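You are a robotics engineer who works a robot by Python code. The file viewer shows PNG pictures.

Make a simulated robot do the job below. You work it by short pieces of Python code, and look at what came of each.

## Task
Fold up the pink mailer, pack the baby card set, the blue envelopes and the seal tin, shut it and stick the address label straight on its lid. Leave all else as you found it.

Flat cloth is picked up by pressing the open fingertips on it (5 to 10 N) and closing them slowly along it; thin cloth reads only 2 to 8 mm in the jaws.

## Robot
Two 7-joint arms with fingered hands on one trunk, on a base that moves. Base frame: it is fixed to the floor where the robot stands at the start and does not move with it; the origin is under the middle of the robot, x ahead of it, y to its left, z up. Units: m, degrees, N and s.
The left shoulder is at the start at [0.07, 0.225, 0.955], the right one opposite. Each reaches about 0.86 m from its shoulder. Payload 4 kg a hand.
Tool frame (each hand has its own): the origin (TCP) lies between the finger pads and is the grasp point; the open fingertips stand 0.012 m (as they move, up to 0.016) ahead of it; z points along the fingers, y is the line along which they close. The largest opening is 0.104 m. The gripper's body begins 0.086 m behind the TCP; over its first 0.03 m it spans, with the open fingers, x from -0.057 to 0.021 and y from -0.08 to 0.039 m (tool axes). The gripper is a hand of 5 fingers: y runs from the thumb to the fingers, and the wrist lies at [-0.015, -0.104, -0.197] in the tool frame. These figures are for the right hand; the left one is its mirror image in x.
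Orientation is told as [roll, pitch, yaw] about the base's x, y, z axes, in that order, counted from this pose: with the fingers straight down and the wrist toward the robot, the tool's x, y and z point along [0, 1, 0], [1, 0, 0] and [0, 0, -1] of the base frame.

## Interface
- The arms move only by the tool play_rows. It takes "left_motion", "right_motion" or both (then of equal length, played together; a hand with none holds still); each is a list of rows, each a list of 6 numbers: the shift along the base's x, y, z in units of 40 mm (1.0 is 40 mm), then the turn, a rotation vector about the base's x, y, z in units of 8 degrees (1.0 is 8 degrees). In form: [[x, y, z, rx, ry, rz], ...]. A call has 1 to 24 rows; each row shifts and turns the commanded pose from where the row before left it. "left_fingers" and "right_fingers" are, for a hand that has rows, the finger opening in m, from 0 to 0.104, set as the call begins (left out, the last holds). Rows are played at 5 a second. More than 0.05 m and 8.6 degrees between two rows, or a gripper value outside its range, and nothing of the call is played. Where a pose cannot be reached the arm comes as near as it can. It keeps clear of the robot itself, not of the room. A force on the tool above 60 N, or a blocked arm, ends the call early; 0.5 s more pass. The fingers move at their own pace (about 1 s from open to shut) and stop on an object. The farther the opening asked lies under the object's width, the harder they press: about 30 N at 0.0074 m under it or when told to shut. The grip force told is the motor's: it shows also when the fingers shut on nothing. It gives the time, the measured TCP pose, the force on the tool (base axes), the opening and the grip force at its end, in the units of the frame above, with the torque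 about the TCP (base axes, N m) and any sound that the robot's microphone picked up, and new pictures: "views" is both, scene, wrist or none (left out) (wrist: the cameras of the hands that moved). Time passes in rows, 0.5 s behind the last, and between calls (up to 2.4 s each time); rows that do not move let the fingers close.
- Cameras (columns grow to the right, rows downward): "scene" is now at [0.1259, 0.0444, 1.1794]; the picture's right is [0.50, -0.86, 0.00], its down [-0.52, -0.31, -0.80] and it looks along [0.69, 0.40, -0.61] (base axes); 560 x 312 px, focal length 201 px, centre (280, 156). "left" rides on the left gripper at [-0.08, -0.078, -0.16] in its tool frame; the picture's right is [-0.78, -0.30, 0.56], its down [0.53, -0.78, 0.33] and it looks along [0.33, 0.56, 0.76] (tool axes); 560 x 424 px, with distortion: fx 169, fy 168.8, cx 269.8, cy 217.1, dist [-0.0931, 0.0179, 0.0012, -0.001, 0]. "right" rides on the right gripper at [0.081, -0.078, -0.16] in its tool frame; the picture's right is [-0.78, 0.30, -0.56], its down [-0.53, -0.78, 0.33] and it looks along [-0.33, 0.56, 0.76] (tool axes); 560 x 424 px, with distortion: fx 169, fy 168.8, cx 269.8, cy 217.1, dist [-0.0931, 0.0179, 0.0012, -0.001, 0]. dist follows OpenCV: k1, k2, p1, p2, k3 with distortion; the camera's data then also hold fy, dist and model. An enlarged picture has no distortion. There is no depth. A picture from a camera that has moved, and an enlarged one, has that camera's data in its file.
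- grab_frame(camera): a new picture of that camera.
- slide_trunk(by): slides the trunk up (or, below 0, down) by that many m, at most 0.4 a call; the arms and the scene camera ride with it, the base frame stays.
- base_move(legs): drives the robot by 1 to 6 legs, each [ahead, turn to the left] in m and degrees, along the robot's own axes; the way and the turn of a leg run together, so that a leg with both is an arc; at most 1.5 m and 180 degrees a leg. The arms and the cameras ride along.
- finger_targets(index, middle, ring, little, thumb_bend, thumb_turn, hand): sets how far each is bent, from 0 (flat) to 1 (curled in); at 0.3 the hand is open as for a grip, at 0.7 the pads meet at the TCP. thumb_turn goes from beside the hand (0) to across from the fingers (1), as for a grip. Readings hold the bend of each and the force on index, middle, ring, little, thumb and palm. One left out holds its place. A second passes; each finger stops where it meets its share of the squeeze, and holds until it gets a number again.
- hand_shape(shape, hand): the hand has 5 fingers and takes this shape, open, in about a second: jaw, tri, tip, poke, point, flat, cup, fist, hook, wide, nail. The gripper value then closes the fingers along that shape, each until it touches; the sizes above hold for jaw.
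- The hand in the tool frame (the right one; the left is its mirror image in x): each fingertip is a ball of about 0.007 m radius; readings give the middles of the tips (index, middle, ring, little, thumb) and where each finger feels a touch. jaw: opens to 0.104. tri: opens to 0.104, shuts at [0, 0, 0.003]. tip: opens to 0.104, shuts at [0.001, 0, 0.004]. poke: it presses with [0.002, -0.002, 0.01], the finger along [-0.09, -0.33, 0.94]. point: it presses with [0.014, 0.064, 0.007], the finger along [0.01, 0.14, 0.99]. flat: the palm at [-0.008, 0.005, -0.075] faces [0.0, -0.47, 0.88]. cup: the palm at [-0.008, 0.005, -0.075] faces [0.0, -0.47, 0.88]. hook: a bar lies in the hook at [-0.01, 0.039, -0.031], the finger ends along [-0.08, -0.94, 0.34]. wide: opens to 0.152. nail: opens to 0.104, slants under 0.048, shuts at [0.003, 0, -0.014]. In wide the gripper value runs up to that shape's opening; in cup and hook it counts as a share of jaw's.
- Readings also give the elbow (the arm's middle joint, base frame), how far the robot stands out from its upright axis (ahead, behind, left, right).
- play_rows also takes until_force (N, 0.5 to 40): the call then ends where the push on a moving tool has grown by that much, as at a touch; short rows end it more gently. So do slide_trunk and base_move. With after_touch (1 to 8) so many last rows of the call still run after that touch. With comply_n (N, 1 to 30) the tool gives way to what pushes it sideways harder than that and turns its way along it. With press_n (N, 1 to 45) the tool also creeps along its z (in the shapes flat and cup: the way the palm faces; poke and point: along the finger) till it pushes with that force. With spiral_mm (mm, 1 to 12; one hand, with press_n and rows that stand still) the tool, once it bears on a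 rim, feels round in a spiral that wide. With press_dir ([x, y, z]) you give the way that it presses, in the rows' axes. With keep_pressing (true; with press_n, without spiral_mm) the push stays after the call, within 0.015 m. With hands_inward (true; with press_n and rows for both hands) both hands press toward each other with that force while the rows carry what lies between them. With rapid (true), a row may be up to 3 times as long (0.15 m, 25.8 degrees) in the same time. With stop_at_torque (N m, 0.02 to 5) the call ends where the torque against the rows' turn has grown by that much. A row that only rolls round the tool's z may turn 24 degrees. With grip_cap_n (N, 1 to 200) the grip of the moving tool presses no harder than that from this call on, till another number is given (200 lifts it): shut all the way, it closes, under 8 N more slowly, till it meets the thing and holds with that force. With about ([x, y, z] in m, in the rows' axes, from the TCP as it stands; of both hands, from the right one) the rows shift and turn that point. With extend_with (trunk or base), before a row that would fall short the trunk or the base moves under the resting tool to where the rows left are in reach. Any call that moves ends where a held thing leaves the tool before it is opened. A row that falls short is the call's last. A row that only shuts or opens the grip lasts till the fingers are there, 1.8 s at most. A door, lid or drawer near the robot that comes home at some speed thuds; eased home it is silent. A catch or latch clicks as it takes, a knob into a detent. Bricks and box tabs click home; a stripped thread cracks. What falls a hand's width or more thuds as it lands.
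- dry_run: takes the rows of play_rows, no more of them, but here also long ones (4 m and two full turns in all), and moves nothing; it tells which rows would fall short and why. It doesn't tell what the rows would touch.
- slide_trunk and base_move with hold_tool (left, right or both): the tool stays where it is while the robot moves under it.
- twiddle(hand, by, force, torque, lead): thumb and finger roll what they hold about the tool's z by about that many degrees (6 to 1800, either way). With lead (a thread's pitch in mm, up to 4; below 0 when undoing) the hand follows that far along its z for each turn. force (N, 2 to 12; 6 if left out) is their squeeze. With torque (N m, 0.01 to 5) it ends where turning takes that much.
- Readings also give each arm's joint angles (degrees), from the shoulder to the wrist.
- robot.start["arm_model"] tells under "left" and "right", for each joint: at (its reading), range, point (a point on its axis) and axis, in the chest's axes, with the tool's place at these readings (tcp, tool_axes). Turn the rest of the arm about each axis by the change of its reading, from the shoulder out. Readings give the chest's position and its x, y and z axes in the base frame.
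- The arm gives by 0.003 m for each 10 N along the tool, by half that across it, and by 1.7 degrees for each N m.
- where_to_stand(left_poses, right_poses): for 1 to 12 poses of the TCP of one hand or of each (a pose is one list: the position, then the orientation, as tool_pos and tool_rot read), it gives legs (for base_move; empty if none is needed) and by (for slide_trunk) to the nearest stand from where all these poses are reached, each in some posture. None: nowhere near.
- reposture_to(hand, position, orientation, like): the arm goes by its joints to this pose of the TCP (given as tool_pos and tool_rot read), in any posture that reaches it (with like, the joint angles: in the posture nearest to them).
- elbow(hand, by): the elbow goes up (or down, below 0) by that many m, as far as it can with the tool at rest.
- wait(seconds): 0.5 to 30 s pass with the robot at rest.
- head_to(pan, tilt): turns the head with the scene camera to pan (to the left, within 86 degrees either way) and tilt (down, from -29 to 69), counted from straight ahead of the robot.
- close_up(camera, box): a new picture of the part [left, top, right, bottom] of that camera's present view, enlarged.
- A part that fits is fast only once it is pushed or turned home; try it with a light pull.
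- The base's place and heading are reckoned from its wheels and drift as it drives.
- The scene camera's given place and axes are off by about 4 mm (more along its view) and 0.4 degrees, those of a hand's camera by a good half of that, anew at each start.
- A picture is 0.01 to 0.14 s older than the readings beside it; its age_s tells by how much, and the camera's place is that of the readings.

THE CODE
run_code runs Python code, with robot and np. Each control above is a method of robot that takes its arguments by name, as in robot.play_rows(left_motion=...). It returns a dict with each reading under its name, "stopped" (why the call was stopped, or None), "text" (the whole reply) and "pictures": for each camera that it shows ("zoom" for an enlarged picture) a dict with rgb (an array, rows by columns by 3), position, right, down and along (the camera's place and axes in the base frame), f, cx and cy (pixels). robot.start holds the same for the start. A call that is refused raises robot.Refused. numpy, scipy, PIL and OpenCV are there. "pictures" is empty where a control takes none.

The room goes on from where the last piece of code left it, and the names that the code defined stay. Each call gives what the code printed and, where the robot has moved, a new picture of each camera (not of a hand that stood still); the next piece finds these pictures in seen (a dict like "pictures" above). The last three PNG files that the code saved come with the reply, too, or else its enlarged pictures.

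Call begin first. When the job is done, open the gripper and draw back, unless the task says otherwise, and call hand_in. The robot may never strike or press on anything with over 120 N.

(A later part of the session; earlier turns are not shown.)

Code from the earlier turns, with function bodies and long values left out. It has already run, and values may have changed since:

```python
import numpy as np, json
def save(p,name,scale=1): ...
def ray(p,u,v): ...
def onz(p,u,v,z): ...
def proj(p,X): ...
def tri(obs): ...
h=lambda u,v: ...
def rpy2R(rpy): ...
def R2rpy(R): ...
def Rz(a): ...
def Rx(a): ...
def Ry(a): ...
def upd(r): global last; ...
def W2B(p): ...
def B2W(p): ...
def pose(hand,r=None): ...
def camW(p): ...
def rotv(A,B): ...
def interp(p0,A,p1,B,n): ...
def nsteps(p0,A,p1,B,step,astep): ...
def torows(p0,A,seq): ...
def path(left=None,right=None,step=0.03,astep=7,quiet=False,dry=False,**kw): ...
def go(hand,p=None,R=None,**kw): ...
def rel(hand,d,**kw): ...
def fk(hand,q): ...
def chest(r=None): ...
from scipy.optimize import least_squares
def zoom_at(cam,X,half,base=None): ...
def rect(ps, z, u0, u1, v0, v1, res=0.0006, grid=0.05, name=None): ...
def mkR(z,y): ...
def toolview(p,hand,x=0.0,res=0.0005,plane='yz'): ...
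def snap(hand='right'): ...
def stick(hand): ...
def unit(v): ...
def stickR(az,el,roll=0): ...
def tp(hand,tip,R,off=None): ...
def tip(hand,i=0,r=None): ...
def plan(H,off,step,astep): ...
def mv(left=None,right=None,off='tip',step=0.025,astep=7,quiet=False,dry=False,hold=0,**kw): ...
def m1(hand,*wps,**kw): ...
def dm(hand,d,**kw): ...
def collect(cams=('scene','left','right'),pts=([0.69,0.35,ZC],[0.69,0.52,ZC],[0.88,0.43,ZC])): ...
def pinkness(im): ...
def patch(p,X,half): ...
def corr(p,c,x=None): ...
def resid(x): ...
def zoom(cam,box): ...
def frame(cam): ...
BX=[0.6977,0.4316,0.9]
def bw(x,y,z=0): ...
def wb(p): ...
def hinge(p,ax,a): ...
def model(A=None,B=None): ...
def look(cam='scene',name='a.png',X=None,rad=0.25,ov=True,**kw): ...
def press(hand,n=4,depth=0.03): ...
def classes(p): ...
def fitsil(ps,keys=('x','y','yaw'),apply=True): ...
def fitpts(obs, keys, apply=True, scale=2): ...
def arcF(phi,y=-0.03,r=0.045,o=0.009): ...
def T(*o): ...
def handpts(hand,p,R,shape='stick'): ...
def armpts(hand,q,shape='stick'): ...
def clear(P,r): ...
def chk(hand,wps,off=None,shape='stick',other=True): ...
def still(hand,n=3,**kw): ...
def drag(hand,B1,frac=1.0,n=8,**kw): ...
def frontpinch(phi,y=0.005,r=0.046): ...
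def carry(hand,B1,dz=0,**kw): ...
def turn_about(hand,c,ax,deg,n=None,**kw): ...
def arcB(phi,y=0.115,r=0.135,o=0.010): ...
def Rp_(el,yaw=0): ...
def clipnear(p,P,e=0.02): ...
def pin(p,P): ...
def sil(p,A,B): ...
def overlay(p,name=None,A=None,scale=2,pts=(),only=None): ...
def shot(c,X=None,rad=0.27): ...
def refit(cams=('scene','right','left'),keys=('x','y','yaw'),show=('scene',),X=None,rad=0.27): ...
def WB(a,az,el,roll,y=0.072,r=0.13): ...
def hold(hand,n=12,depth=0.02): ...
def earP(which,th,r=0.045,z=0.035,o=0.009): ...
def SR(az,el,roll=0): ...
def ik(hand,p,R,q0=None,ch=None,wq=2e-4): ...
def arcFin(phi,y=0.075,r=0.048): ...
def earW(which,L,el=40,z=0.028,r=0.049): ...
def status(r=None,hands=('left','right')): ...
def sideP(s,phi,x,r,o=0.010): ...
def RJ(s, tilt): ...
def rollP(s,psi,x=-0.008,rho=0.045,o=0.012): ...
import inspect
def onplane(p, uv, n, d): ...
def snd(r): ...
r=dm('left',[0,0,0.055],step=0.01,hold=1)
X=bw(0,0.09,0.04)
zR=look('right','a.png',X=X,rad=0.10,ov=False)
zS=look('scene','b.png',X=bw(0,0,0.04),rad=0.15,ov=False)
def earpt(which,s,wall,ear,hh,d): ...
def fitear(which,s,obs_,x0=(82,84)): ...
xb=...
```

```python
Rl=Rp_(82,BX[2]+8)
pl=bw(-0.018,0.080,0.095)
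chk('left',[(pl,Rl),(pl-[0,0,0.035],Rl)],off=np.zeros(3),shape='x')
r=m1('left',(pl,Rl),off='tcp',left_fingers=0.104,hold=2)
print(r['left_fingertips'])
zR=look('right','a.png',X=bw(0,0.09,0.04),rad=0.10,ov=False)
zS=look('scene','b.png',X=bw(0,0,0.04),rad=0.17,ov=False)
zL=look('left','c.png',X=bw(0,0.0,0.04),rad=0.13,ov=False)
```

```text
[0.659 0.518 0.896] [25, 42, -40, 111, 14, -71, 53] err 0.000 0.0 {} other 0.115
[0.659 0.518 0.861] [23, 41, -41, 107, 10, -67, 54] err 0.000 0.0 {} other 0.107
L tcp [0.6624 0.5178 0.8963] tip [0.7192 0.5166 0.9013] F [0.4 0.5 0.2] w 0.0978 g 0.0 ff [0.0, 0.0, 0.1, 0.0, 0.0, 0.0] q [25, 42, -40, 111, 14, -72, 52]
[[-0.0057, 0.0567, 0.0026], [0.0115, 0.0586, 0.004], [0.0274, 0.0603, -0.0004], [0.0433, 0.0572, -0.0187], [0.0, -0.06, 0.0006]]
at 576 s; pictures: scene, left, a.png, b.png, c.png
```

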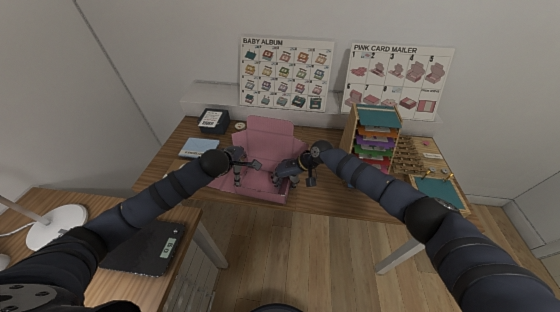

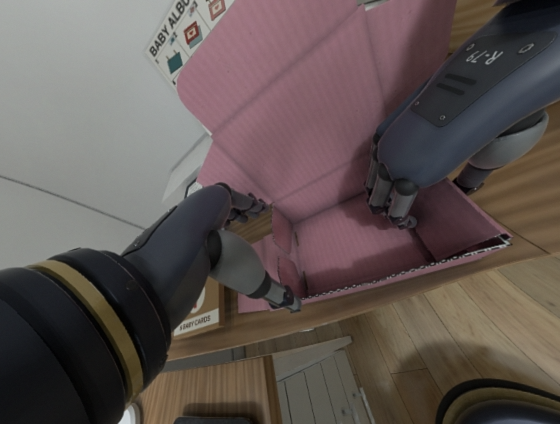

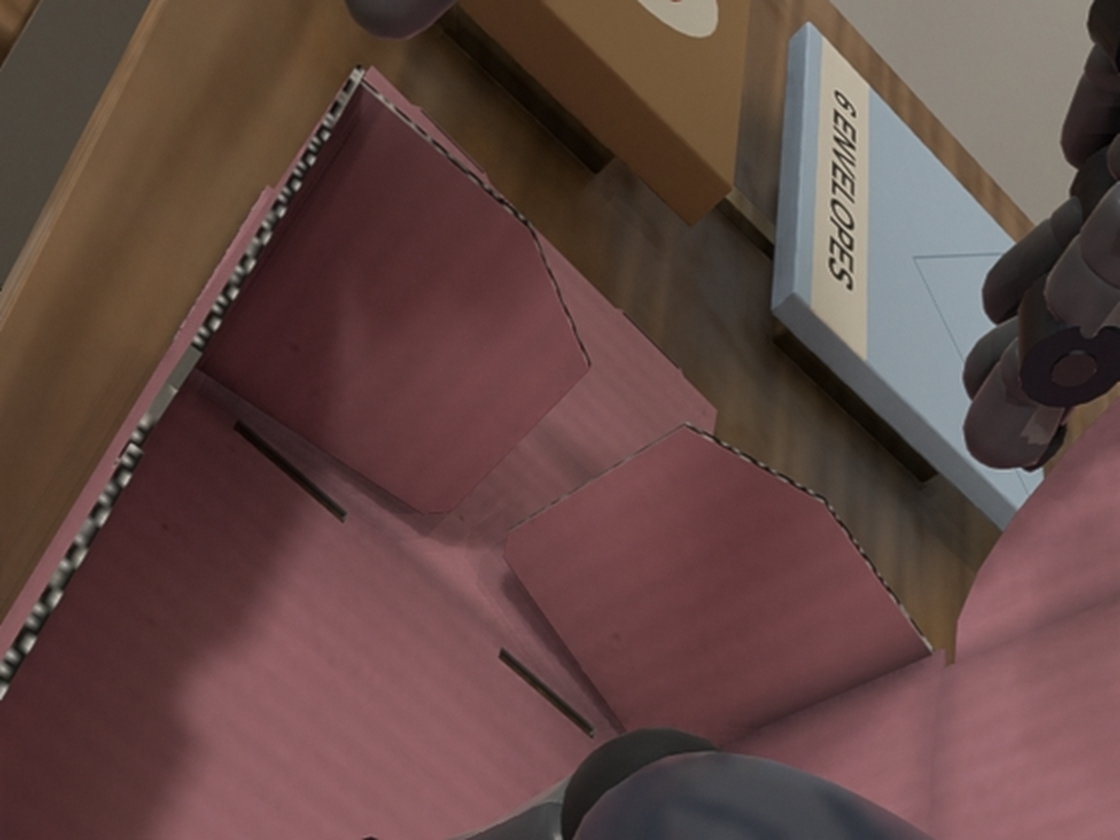

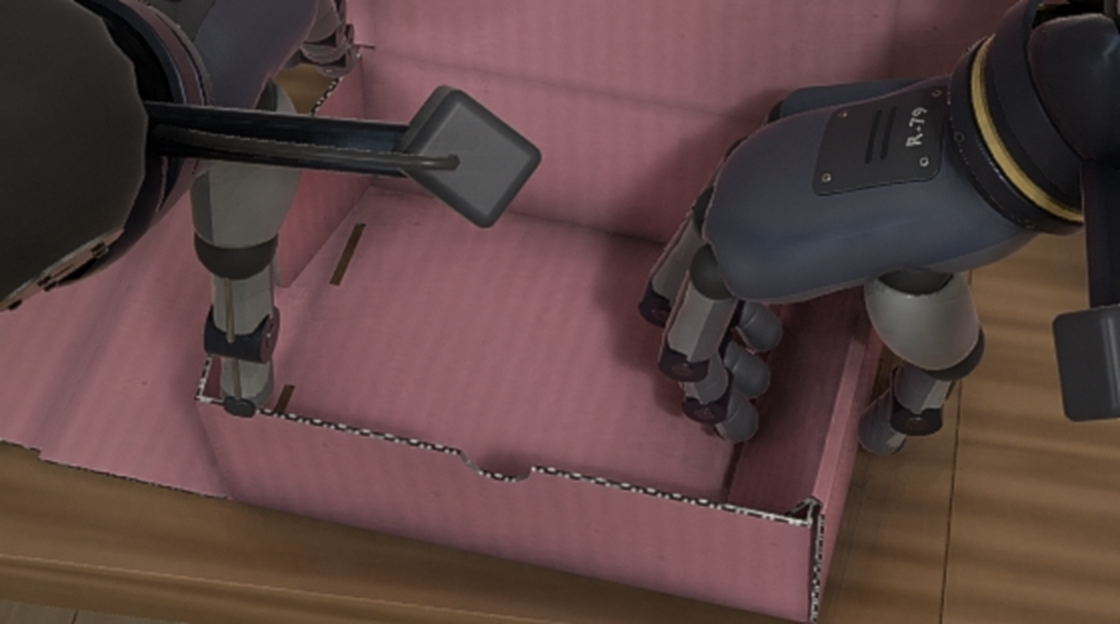

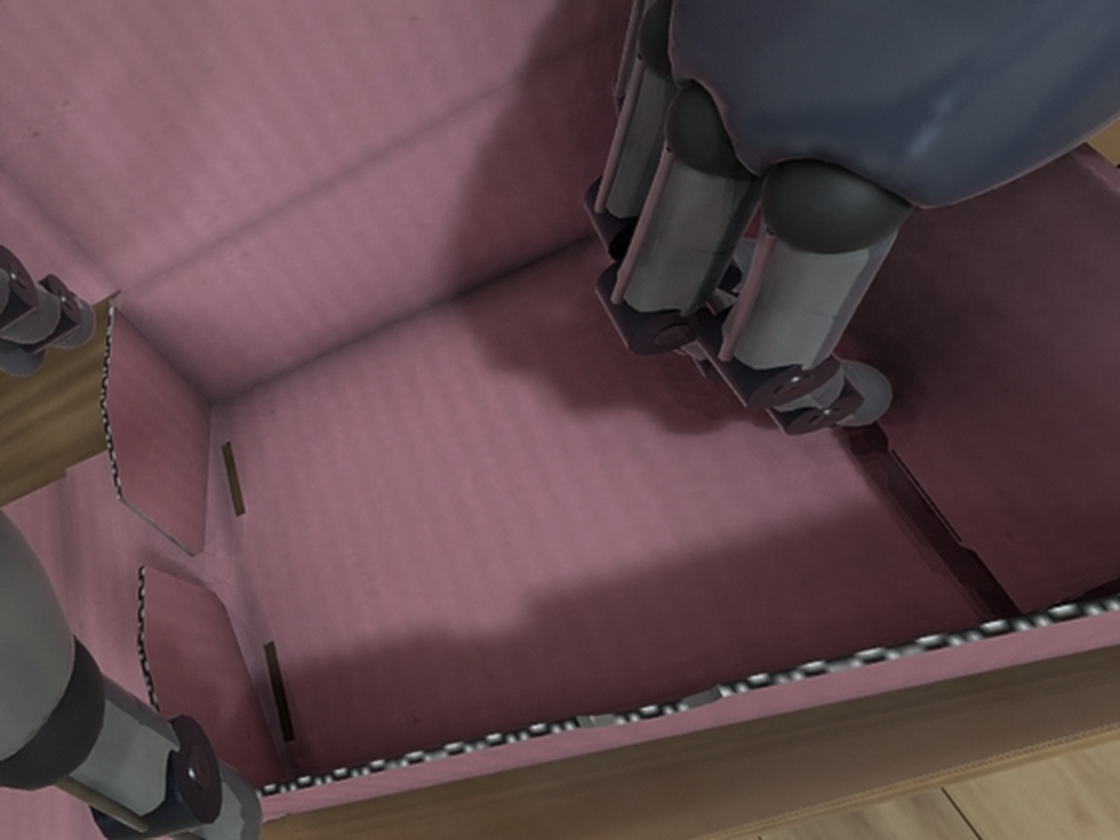

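```python
for k,o in {'slotB0':((zR,593,735),(zL,227,443),(zS,360,225)),'slotB1':((zR,500,652),(zL,241,514),(zS,335,284)),'slotF0':((zR,345,520),(zL,269,643),(zS,289,386)),'slotF1':((zR,236,425),(zL,290,740)),
 'Broot':((zR,932,653),(zL,111,308),(zS,357,55)),'Bsh':((zR,822,499),(zL,104,400)),'Btip':((zR,686,425),(zL,119,498)),'Ftip':((zR,590,364),(zL,142,568)),'Fsh':((zR,531,226),(zL,142,640)),'Ftop':((zR,358,70),(zS,197,398))}.items():
    X,e=T(*o);print(k,wb(X).round(4),np.round(e,4))
print([wb(tip('left',i)).round(4) for i in range(5)])
print([wb(tip('right',i)).round(4) for i in range(5)])
print(onplane(zS,(810,620),[0,0,1],0).round(4),onplane(zS,(228,496),[0,0,1],0).round(4))
```

```text
slotB0 [ 0.0534  0.0901 -0.0009] [0.0011 0.0006 0.0005]
slotB1 [0.0256 0.0901 0.0001] [0.0008 0.0008 0.0002]
slotF0 [-0.0166  0.0915 -0.0011] [0.0013 0.001  0.0003]
slotF1 [-0.0444  0.0915 -0.0004] [0.001 0.001]
Broot [0.0792 0.0929 0.0597] [0.0012 0.0007 0.0005]
Bsh [0.043  0.0979 0.0637] [0.0003 0.0003]
Btip [0.0175 0.104  0.053 ] [0.0009 0.0009]
Ftip [-0.0039  0.1014  0.0502] [0.0011 0.0011]
Fsh [-0.0288  0.097   0.0625] [0.0002 0.0002]
Ftop [-0.0659  0.0939  0.0622] [0.0005 0.0005]
[array([0.0425, 0.0822, 0.0998]), array([0.0421, 0.0995, 0.0987]), array([0.041 , 0.1154, 0.1033]), array([0.0332, 0.1304, 0.121 ]), array([-0.073 ,  0.0713,  0.0862])]
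[array([-0.0116, -0.0611,  0.0215]), array([ 0.0052, -0.0607,  0.0221]), array([ 0.0225, -0.0612,  0.0261]), array([ 0.0369, -0.0629,  0.0373]), array([-0.0057, -0.1068,  0.0239])]
[-0.0649 -0.0948  0.    ] [-0.0621  0.0957  0.    ]
at 576 s; pictures: none, as the robot has not moved
```

```python
BX[:]=[0.674,0.4372,-4.6]
r=upd(robot.finger_targets(hand='left',thumb_bend=0.18))
print([wb(tip('left',i)).round(4) for i in range(5)], r['left_bend'])
tm=tip('left',1); tgt=bw(0.045,0.0972,0.078)
r=dm('left',tgt-tm,step=0.006,hold=2)
print([wb(tip('left',i)).round(4) for i in range(5)])
zR=look('right','a.png',X=bw(0.02,0.09,0.05),rad=0.10,ov=False)
zL=look('left','c.png',X=bw(0.0,0.09,0.05),rad=0.08,ov=False)
```

```text
[array([0.0375, 0.0816, 0.1012]), array([0.0369, 0.0989, 0.1001]), array([0.0355, 0.1148, 0.1047]), array([0.0275, 0.1296, 0.1225]), array([-0.087 ,  0.0691,  0.089 ])] [0.31, 0.3, 0.3, 0.3, 0.02, 0.97]
L tcp [0.6686 0.5157 0.8747] tip [0.7254 0.5143 0.8797] F [-0.1  0.4  0.3] w 0.111 g 0.0 ff [0.1, 0.0, 0.1, 0.0, 0.0, 0.0] q [25, 41, -42, 107, 12, -69, 53]
[array([0.045 , 0.081 , 0.0782]), array([0.0444, 0.0983, 0.0771]), array([0.043 , 0.1142, 0.0817]), array([0.035 , 0.129 , 0.0995]), array([-0.0795,  0.0684,  0.066 ])]
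at 578 s; pictures: scene, left, a.png, c.png
```

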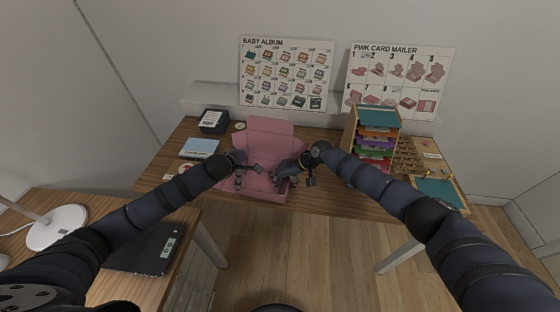

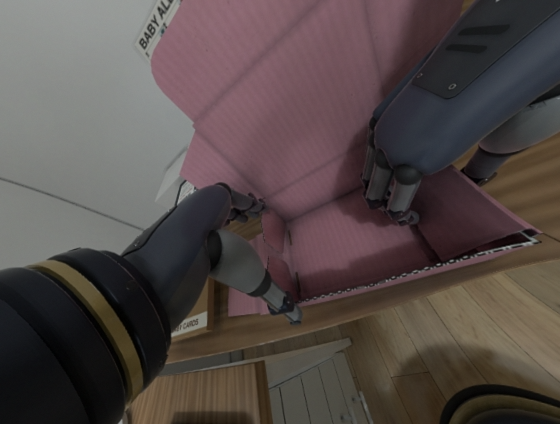

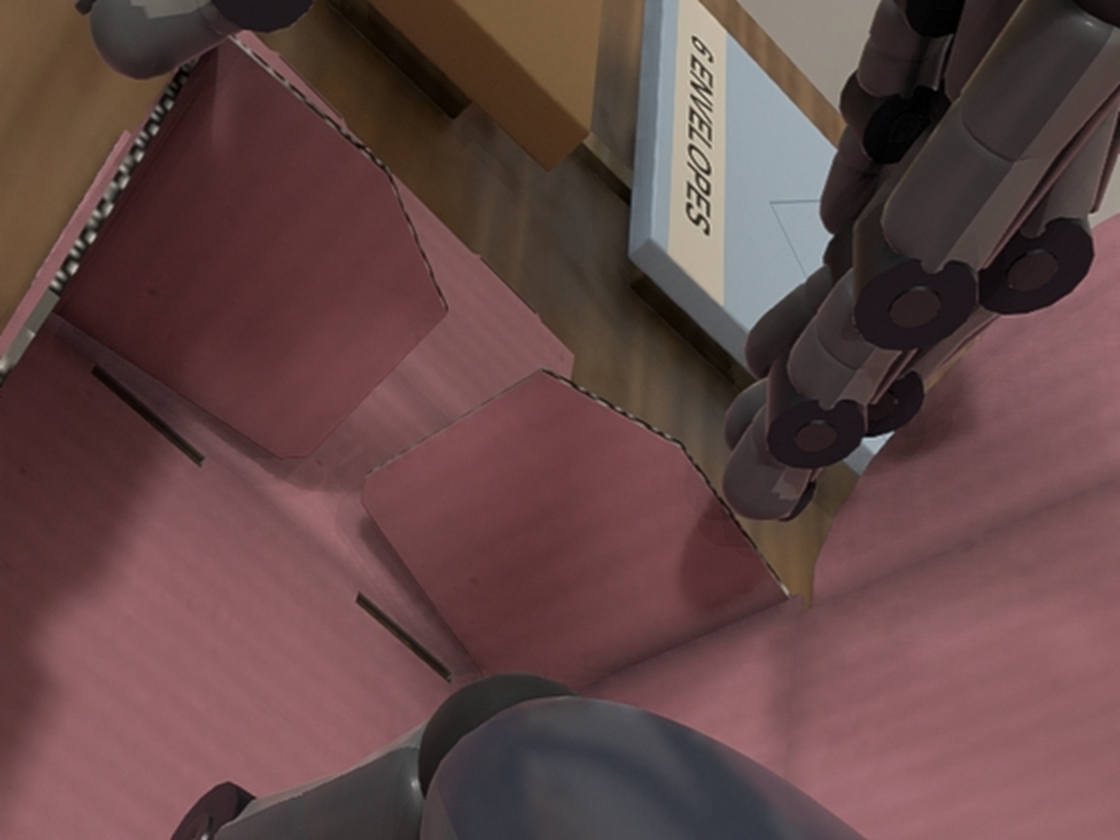

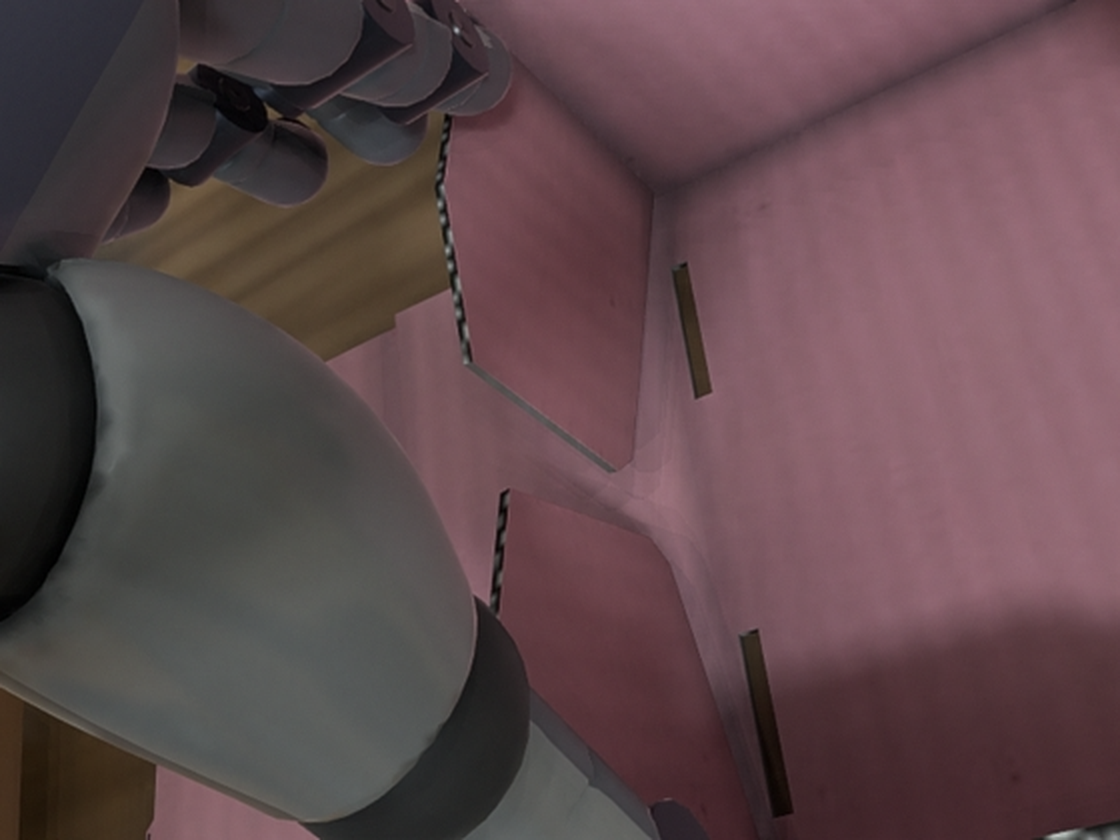

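```python
r=dm('left',[0,-0.001,-0.014],step=0.002,until_force=2.0)
print([wb(tip('left',i)).round(4) for i in (1,4)], r['left_touch'])
d=Rz(BX[2])@np.array([-0.005,0,-0.003])
r=dm('left',d,step=0.001,hold=3)
print([wb(tip('left',i)).round(4) for i in (1,4)], r['left_touch'])
zR=look('right','a.png',X=bw(0.02,0.09,0.05),rad=0.10,ov=False)
zL=look('left','c.png',X=bw(0.0,0.09,0.05),rad=0.08,ov=False)
```

```text
L tcp [0.6672 0.5151 0.8672] tip [0.724  0.5138 0.8723] F [-0.1  0.   0.6] w 0.1093 g 0.7 ff [0.0, 0.6, 0.1, 0.0, 0.0, 0.0] q [24, 40, -42, 106, 11, -68, 54]
  >> stopped in row 6 (left hand): the force on the tool changed by as much as was asked; the commanded pose now lies on the row's line, as far along as the tool got ["stopped in row 6 (left hand): the force on the tool changed by as much as was asked; the commanded pose now lies on the row's line, as far along as the tool got"]
[array([0.0451, 0.0977, 0.0696]), array([-0.0789,  0.0682,  0.058 ])] [None, [0.0089, 0.0619, 0.0114], None, None, None]
L tcp [0.6627 0.5167 0.8658] tip [0.7195 0.5154 0.8711] F [-0.4  0.2  2.3] w 0.1115 g 1.3 ff [0.0, 2.6, 0.0, 0.0, 0.0, 0.1] q [23, 41, -42, 107, 11, -67, 54]
[array([0.0404, 0.0989, 0.0684]), array([-0.0857,  0.0679,  0.0567])] [None, [0.0082, 0.0635, 0.0106], None, None, None]
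at 582 s; pictures: scene, left, a.png, c.png
```

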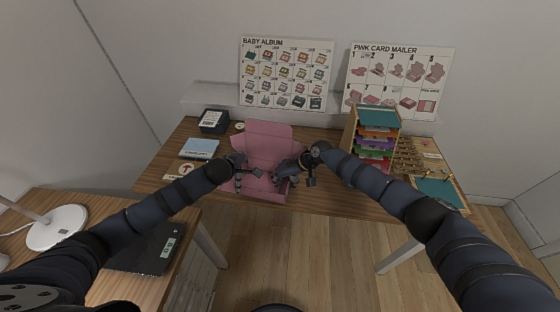

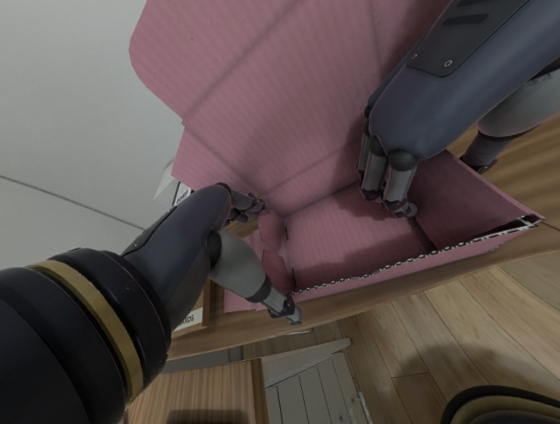

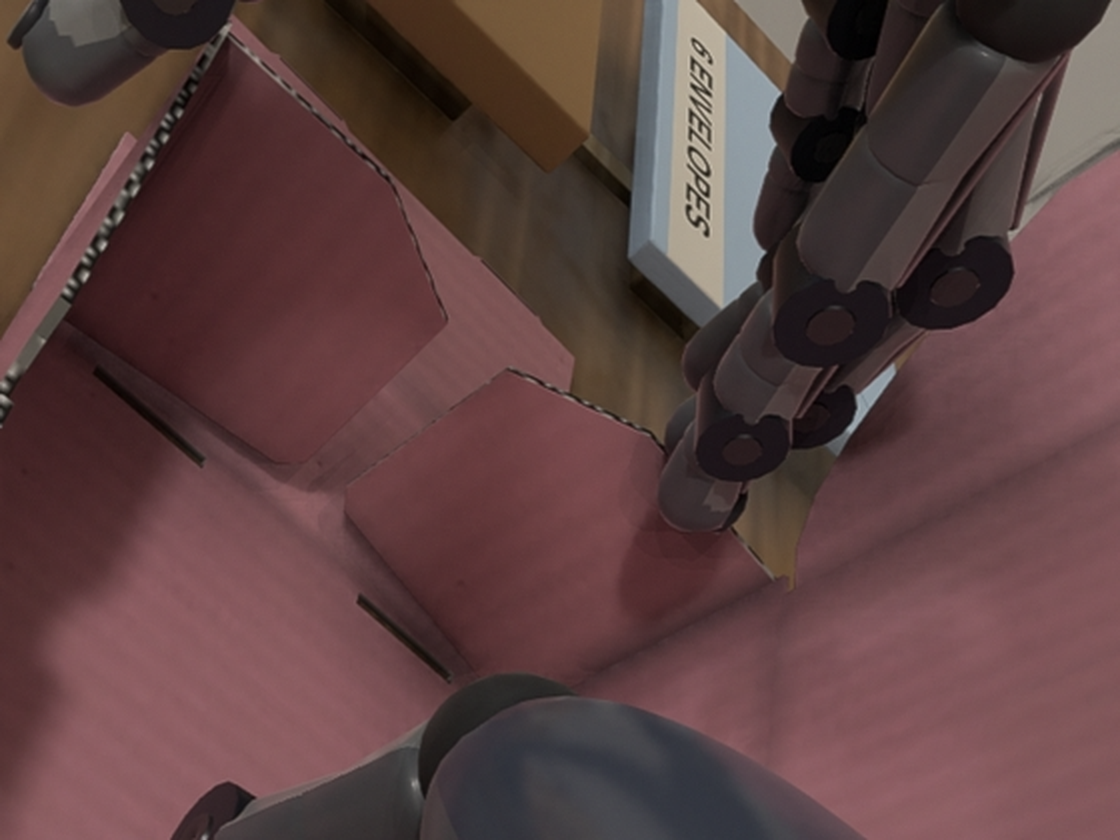

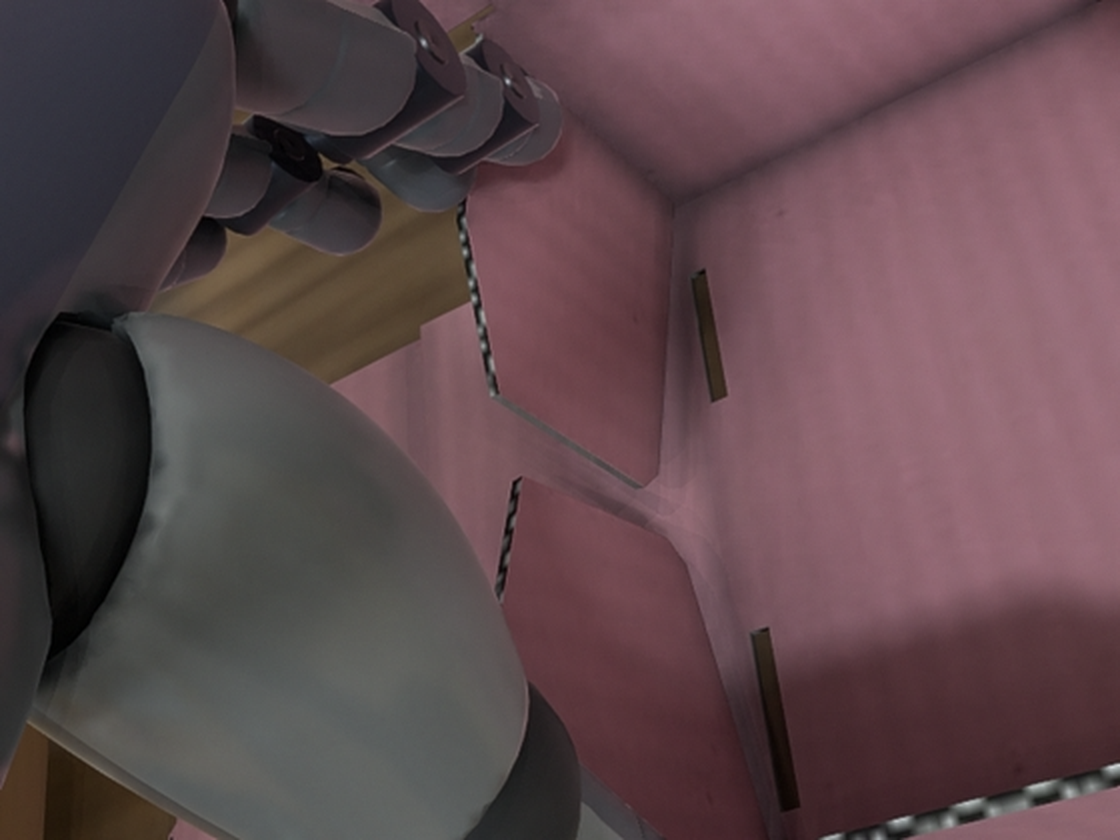

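```python
d=Rz(BX[2])@np.array([-0.005,-0.0015,-0.003])
r=dm('left',d,step=0.001,hold=3)
print([wb(tip('left',i)).round(4) for i in (1,4)], r['left_touch'],r['right_finger forces'],snd(r))
zR=look('right','a.png',X=bw(0.02,0.09,0.05),rad=0.10,ov=False)
zL=look('left','c.png',X=bw(-0.04,-0.08,0.04),rad=0.06,ov=False)
print(onplane(zR,(775,578),[0,1,0],0.0935))
```

```text
L tcp [0.6578 0.516  0.8637] tip [0.7146 0.5148 0.8691] F [-0.8 -0.1  3.4] w 0.1115 g 2.1 ff [0.0, 3.4, 0.1, 0.0, 0.1, 0.0] q [23, 41, -42, 108, 10, -67, 55]
[array([0.0356, 0.0979, 0.0664]), array([-0.0905,  0.0669,  0.0545])] [None, [0.0081, 0.0613, 0.0115], None, None, None] [0.0, 0.2, 0.0, 0.0, 0.9, 0.0] []
[0.0709 0.0935 0.0615]
at 584 s; pictures: scene, left, a.png, c.png
```

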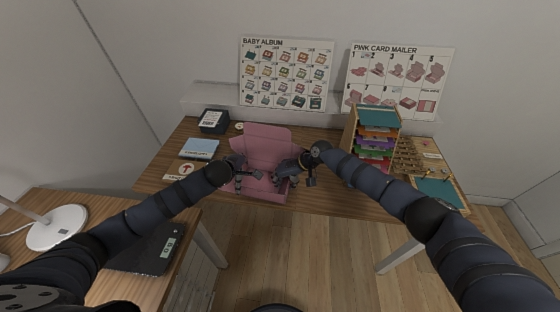

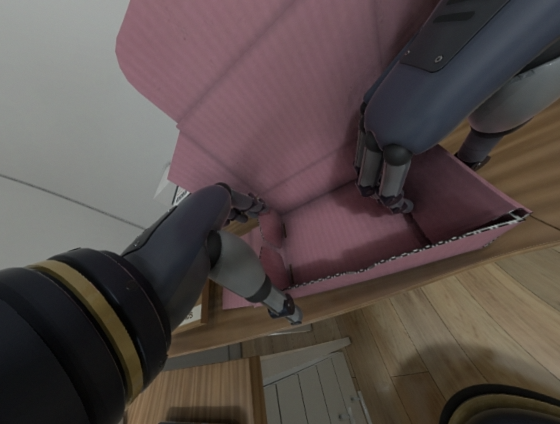

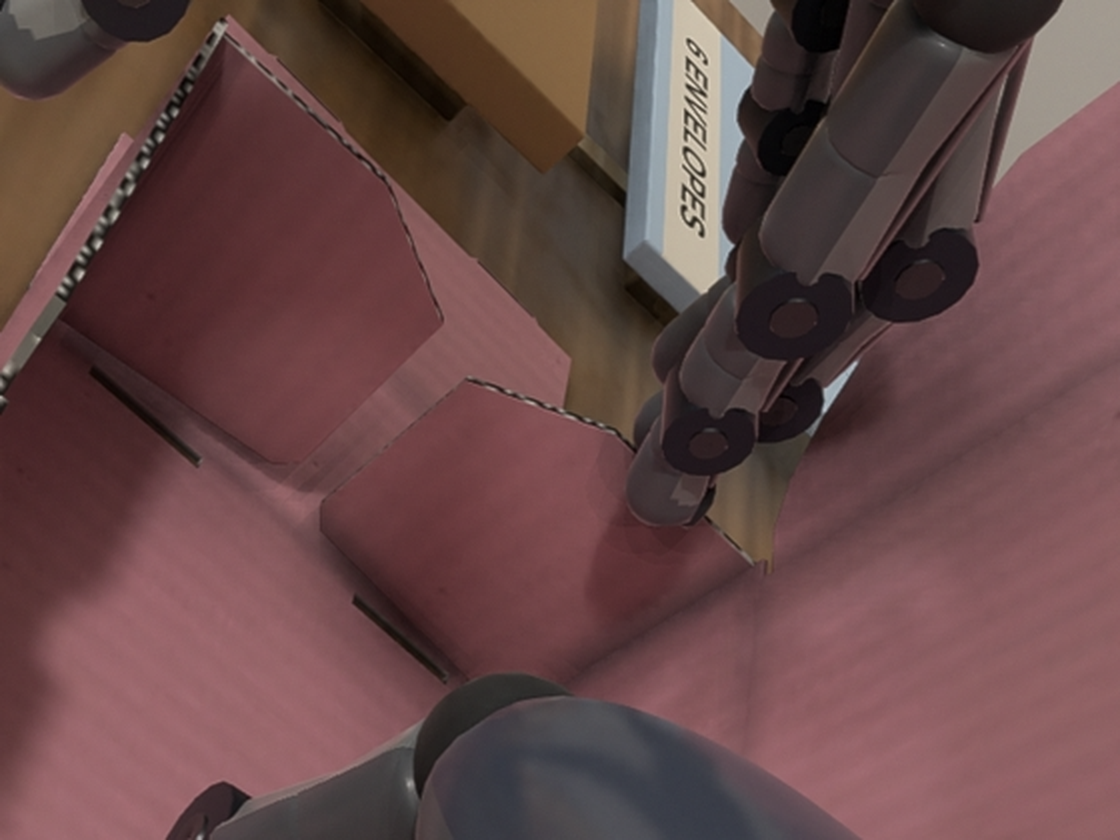

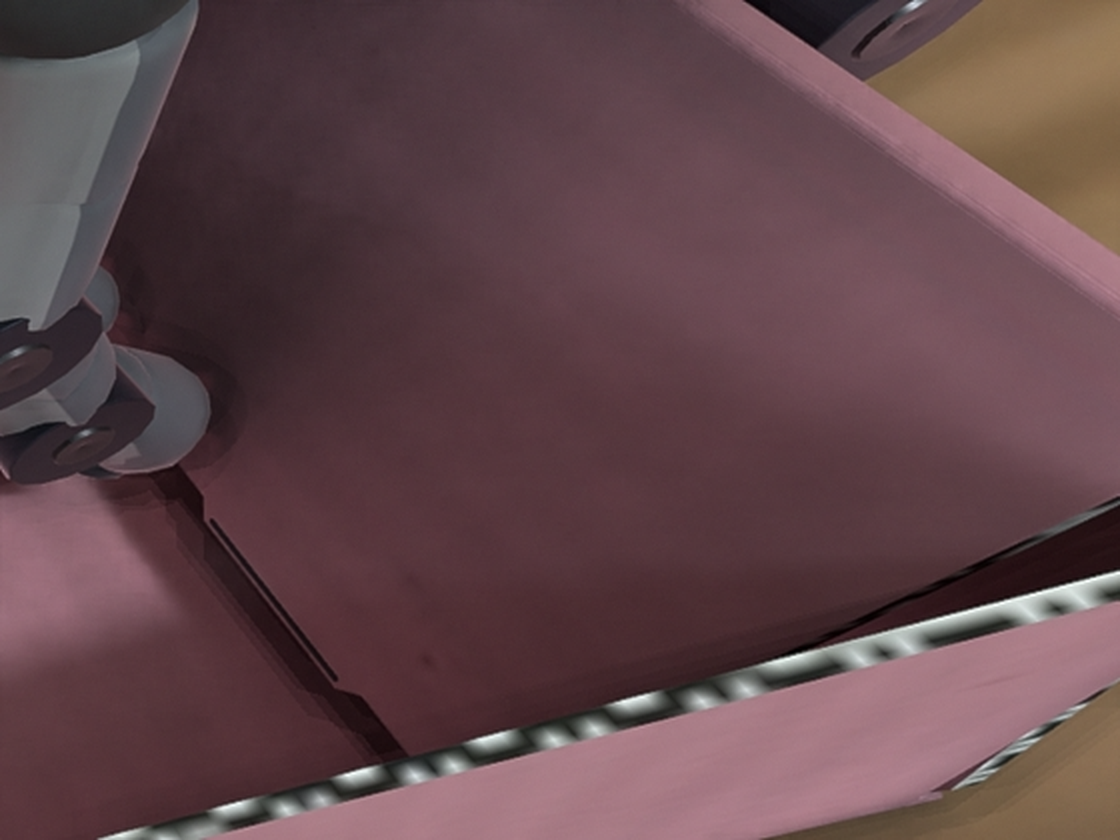

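```python
print(wb(pose('right')[0]))
for w,cap in ((0.024,12),(0.012,12)):
    r=still('right',6,right_fingers=w,grip_cap_n=cap)
    print(snd(r), [wb(tip('right',i)).round(4) for i in (0,4)], r['left_finger forces'])
zL=look('left','c.png',X=bw(-0.04,-0.08,0.04),rad=0.08,ov=False)
zS=look('scene','b.png',X=bw(0,0,0.04),rad=0.17,ov=False)
```

```text
[-0.0073 -0.085   0.0257]
R tcp [0.6595 0.3535 0.8267] tip [0.6549 0.3726 0.8233] F [-0.2 -0.5 -0. ] w 0.0237 g 0.0 ff [0.4, 0.2, 0.1, 0.0, 0.1, 0.0] q [58, 8, -77, 57, 88, -54, -52]
  >> stopped in row 6 (right hand): the held thing left the tool; the commanded pose is now the measured one ['stopped in row 6 (right hand): the held thing left the tool; the commanded pose is now the measured one']
[] [array([-0.0139, -0.0659,  0.0218]), array([-0.007 , -0.1044,  0.0217])] [0.0, 0.9, 0.1, 0.0, 0.1, 0.0]
R tcp [0.6598 0.3534 0.8263] tip [0.6543 0.3652 0.8213] F [-0.1 -0.   0.2] w 0.0086 g 2.3 ff [0.6, 0.1, 0.0, 0.1, 0.5, 0.0] q [58, 8, -77, 57, 88, -54, -52]
[] [array([-0.0139, -0.0733,  0.0198]), array([-0.0074, -0.0947,  0.0212])] [0.1, 0.8, 0.0, 0.0, 0.0, 0.0]
at 589 s; pictures: scene, right, c.png, b.png
```

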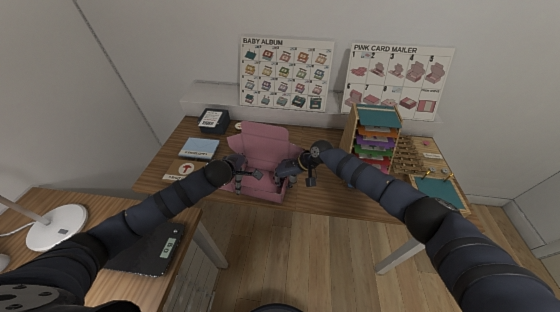

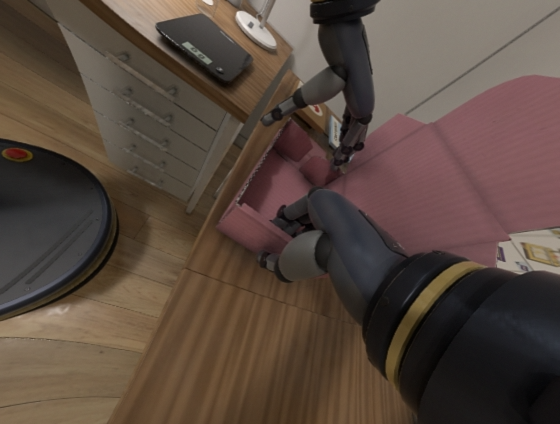

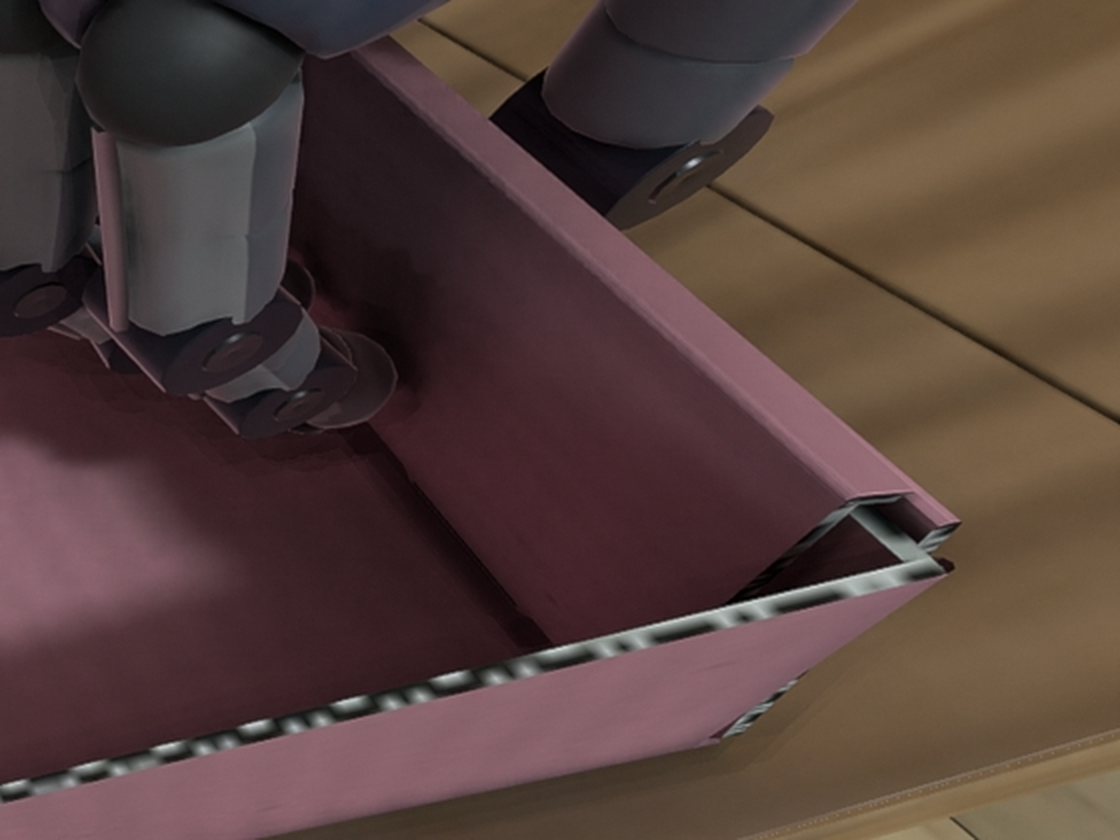

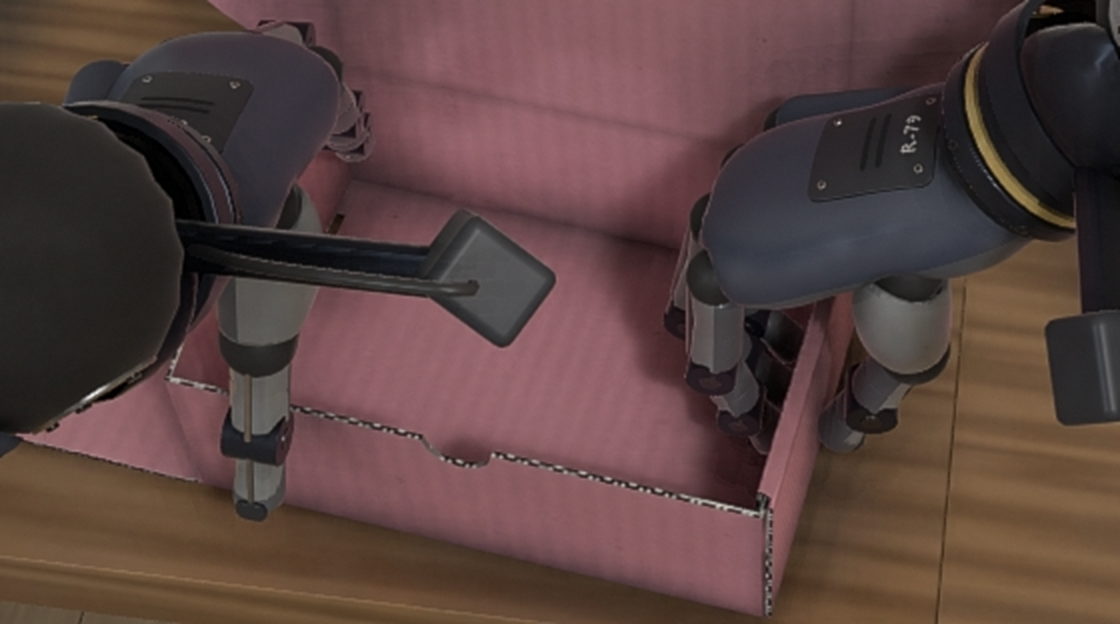

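```python
r=still('right',6,right_fingers=0.0,grip_cap_n=15)
print(snd(r), [wb(tip('right',i)).round(4) for i in (0,4)], r['left_finger forces'])
zL=look('left','c.png',X=bw(-0.04,-0.07,0.04),rad=0.08,ov=False)
```

```text
R tcp [0.66   0.3544 0.8264] tip [0.6541 0.3646 0.8237] F [0.1 0.2 0.3] w 0.0068 g 14.7 ff [7.5, 2.9, 0.3, 0.9, 11.7, 0.0] q [58, 8, -77, 57, 88, -54, -52]
[] [array([-0.014 , -0.0739,  0.0222]), array([-0.0074, -0.0903,  0.0226])] [0.1, 0.1, 0.0, 0.1, 0.1, 0.1]
at 591 s; pictures: scene, c.png
```

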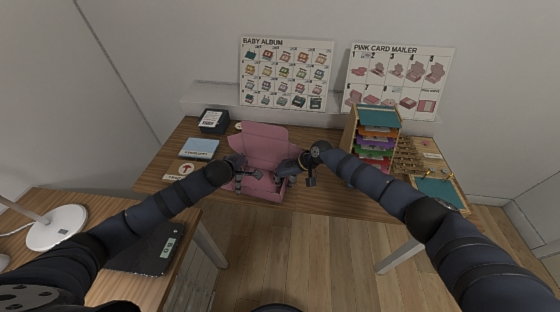

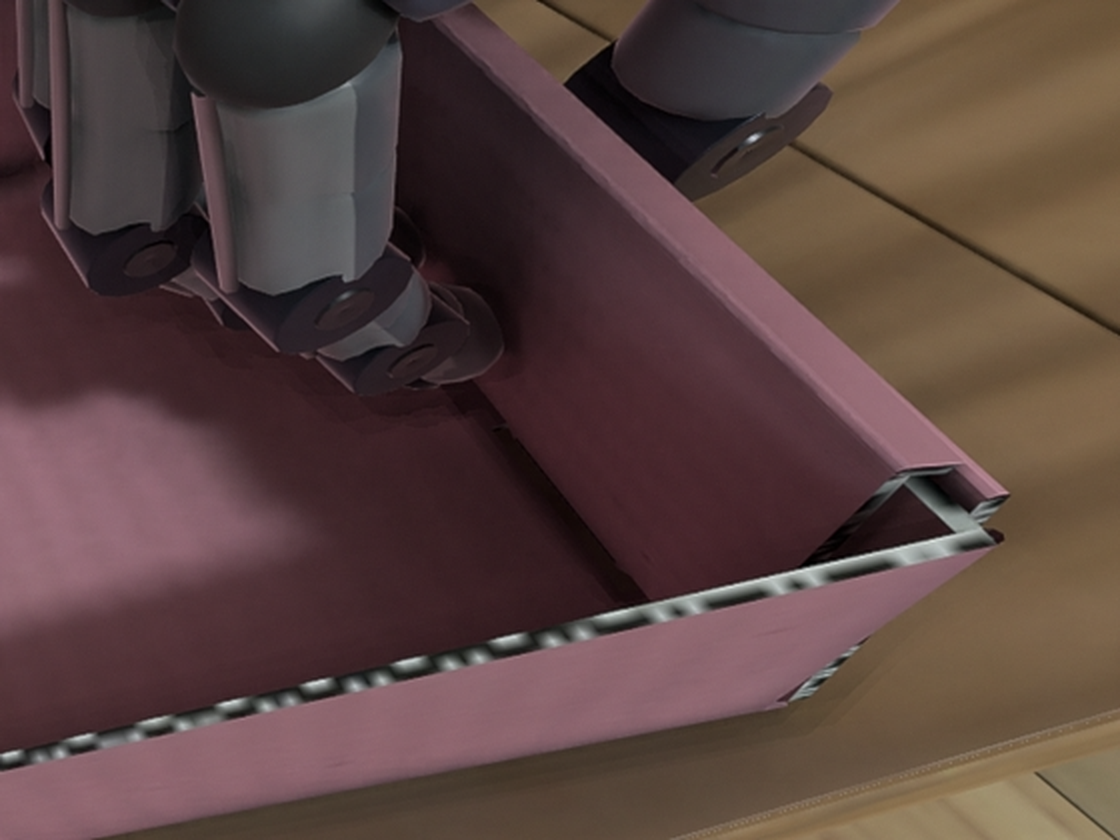

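```python
print(r['text']); print(list(r.keys()))
zL=look('left','c.png',X=bw(-0.035,-0.08,0.005),rad=0.03,ov=False)
zR=look('right','b.png',X=bw(-0.05,-0.085,0.04),rad=0.05,ov=False)
```

```text
clock: 590.7
left_tool_pos: [0.836, 0.0212, 0.863]
left_tool_rot: [0.1, -8.0, -32.2]
left_wrist_force: [-0.3, -0.7, 1.2]
left_mean force: [0.17, 0.18, 0.08]
left_moment: [0.03, 0.01, 0.01]
left_gripper_width: 0.1116
left_grip_force: 0.0
left_shape: fingers
left_bend: [0.31, 0.3, 0.3, 0.3, 0.2, 0.97]
left_finger forces: [0.1, 0.1, 0.0, 0.1, 0.1, 0.1]
left_fingertips: [[-0.0057, 0.0567, 0.0026], [0.0098, 0.059, 0.0033], [0.0274, 0.0603, -0.0004], [0.0433, 0.0572, -0.0187], [0.0005, -0.0692, -0.0021]]
left_joint angles: [22.6, 40.9, -41.5, 108.0, 9.9, -67.4, 54.5]
left_elbow: [0.6731, 0.4083, 1.0229]
right_tool_pos: [0.741, -0.1103, 0.8264]
right_tool_rot: [0.3, 0.1, 49.4]
right_wrist_force: [0.4, -0.1, 0.3]
right_mean force: [0.17, 0.1, 0.28]
right_moment: [0.03, 0.03, -0.01]
right_gripper_width: 0.0068
right_grip_force: 14.7
right_shape: jaw
right_bend: [0.69, 0.69, 0.69, 0.71, 0.69, 1.0]
right_finger forces: [7.5, 2.9, 0.3, 0.9, 11.7, 0.0]
right_fingertips: [[0.0066, 0.0098, 0.0027], [-0.011, 0.009, 0.0022], [-0.0267, 0.0089, -0.0002], [-0.043, 0.0076, -0.0126], [0.0002, -0.0066, 0.0023]]
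right_touch: [[0.0074, 0.0052, 0.0029], [-0.0107, 0.0042, 0.0032], -, [-0.0423, 0.0022, -0.0134], [0.0002, -0.0012, 0.0022]]
right_joint angles: [58.5, 7.9, -76.7, 56.8, 88.2, -53.6, -51.7]
right_elbow: [0.3839, -0.2343, 1.0888]
right joints allow a turn about the tool's z of: [130.0, -30.0]
trunk travel left (down, up): [-0.752, 0.188]
robot x, y, heading: [0.2601, 0.1821, -38.3]
stands out: [0.625, 0.27, 0.512, 0.327]
chest position: [0.2606, 0.1824, 1.2564]
chest axes: [[0.7843, -0.6204, -0.0002], [0.6204, 0.7843, -0.0001], [0.0002, 0.0, 1.0]]
head pan, tilt: [10.1, 48.0]
['stopped', 'text', 'clock', 'left_tool_pos', 'left_tool_rot', 'left_wrist_force', 'left_mean force', 'left_moment', 'left_gripper_width', 'left_grip_force', 'left_shape', 'left_bend', 'left_finger forces', 'left_fingertips', 'left_joint angles', 'left_elbow', 'right_tool_pos', 'right_tool_rot', 'right_wrist_force', 'right_mean force', 'right_moment', 'right_gripper_width', 'right_grip_force', 'right_shape', 'right_bend', 'right_finger forces', 'right_fingertips', 'right_touch', 'right_joint angles', 'right_elbow', "right joints allow a turn about the tool's z of", 'trunk travel left (down, up)', 'robot x, y, heading', 'stands out', 'chest position', 'chest axes', 'head pan, tilt', 'pictures']
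at 591 s; pictures: c.png, b.png
```

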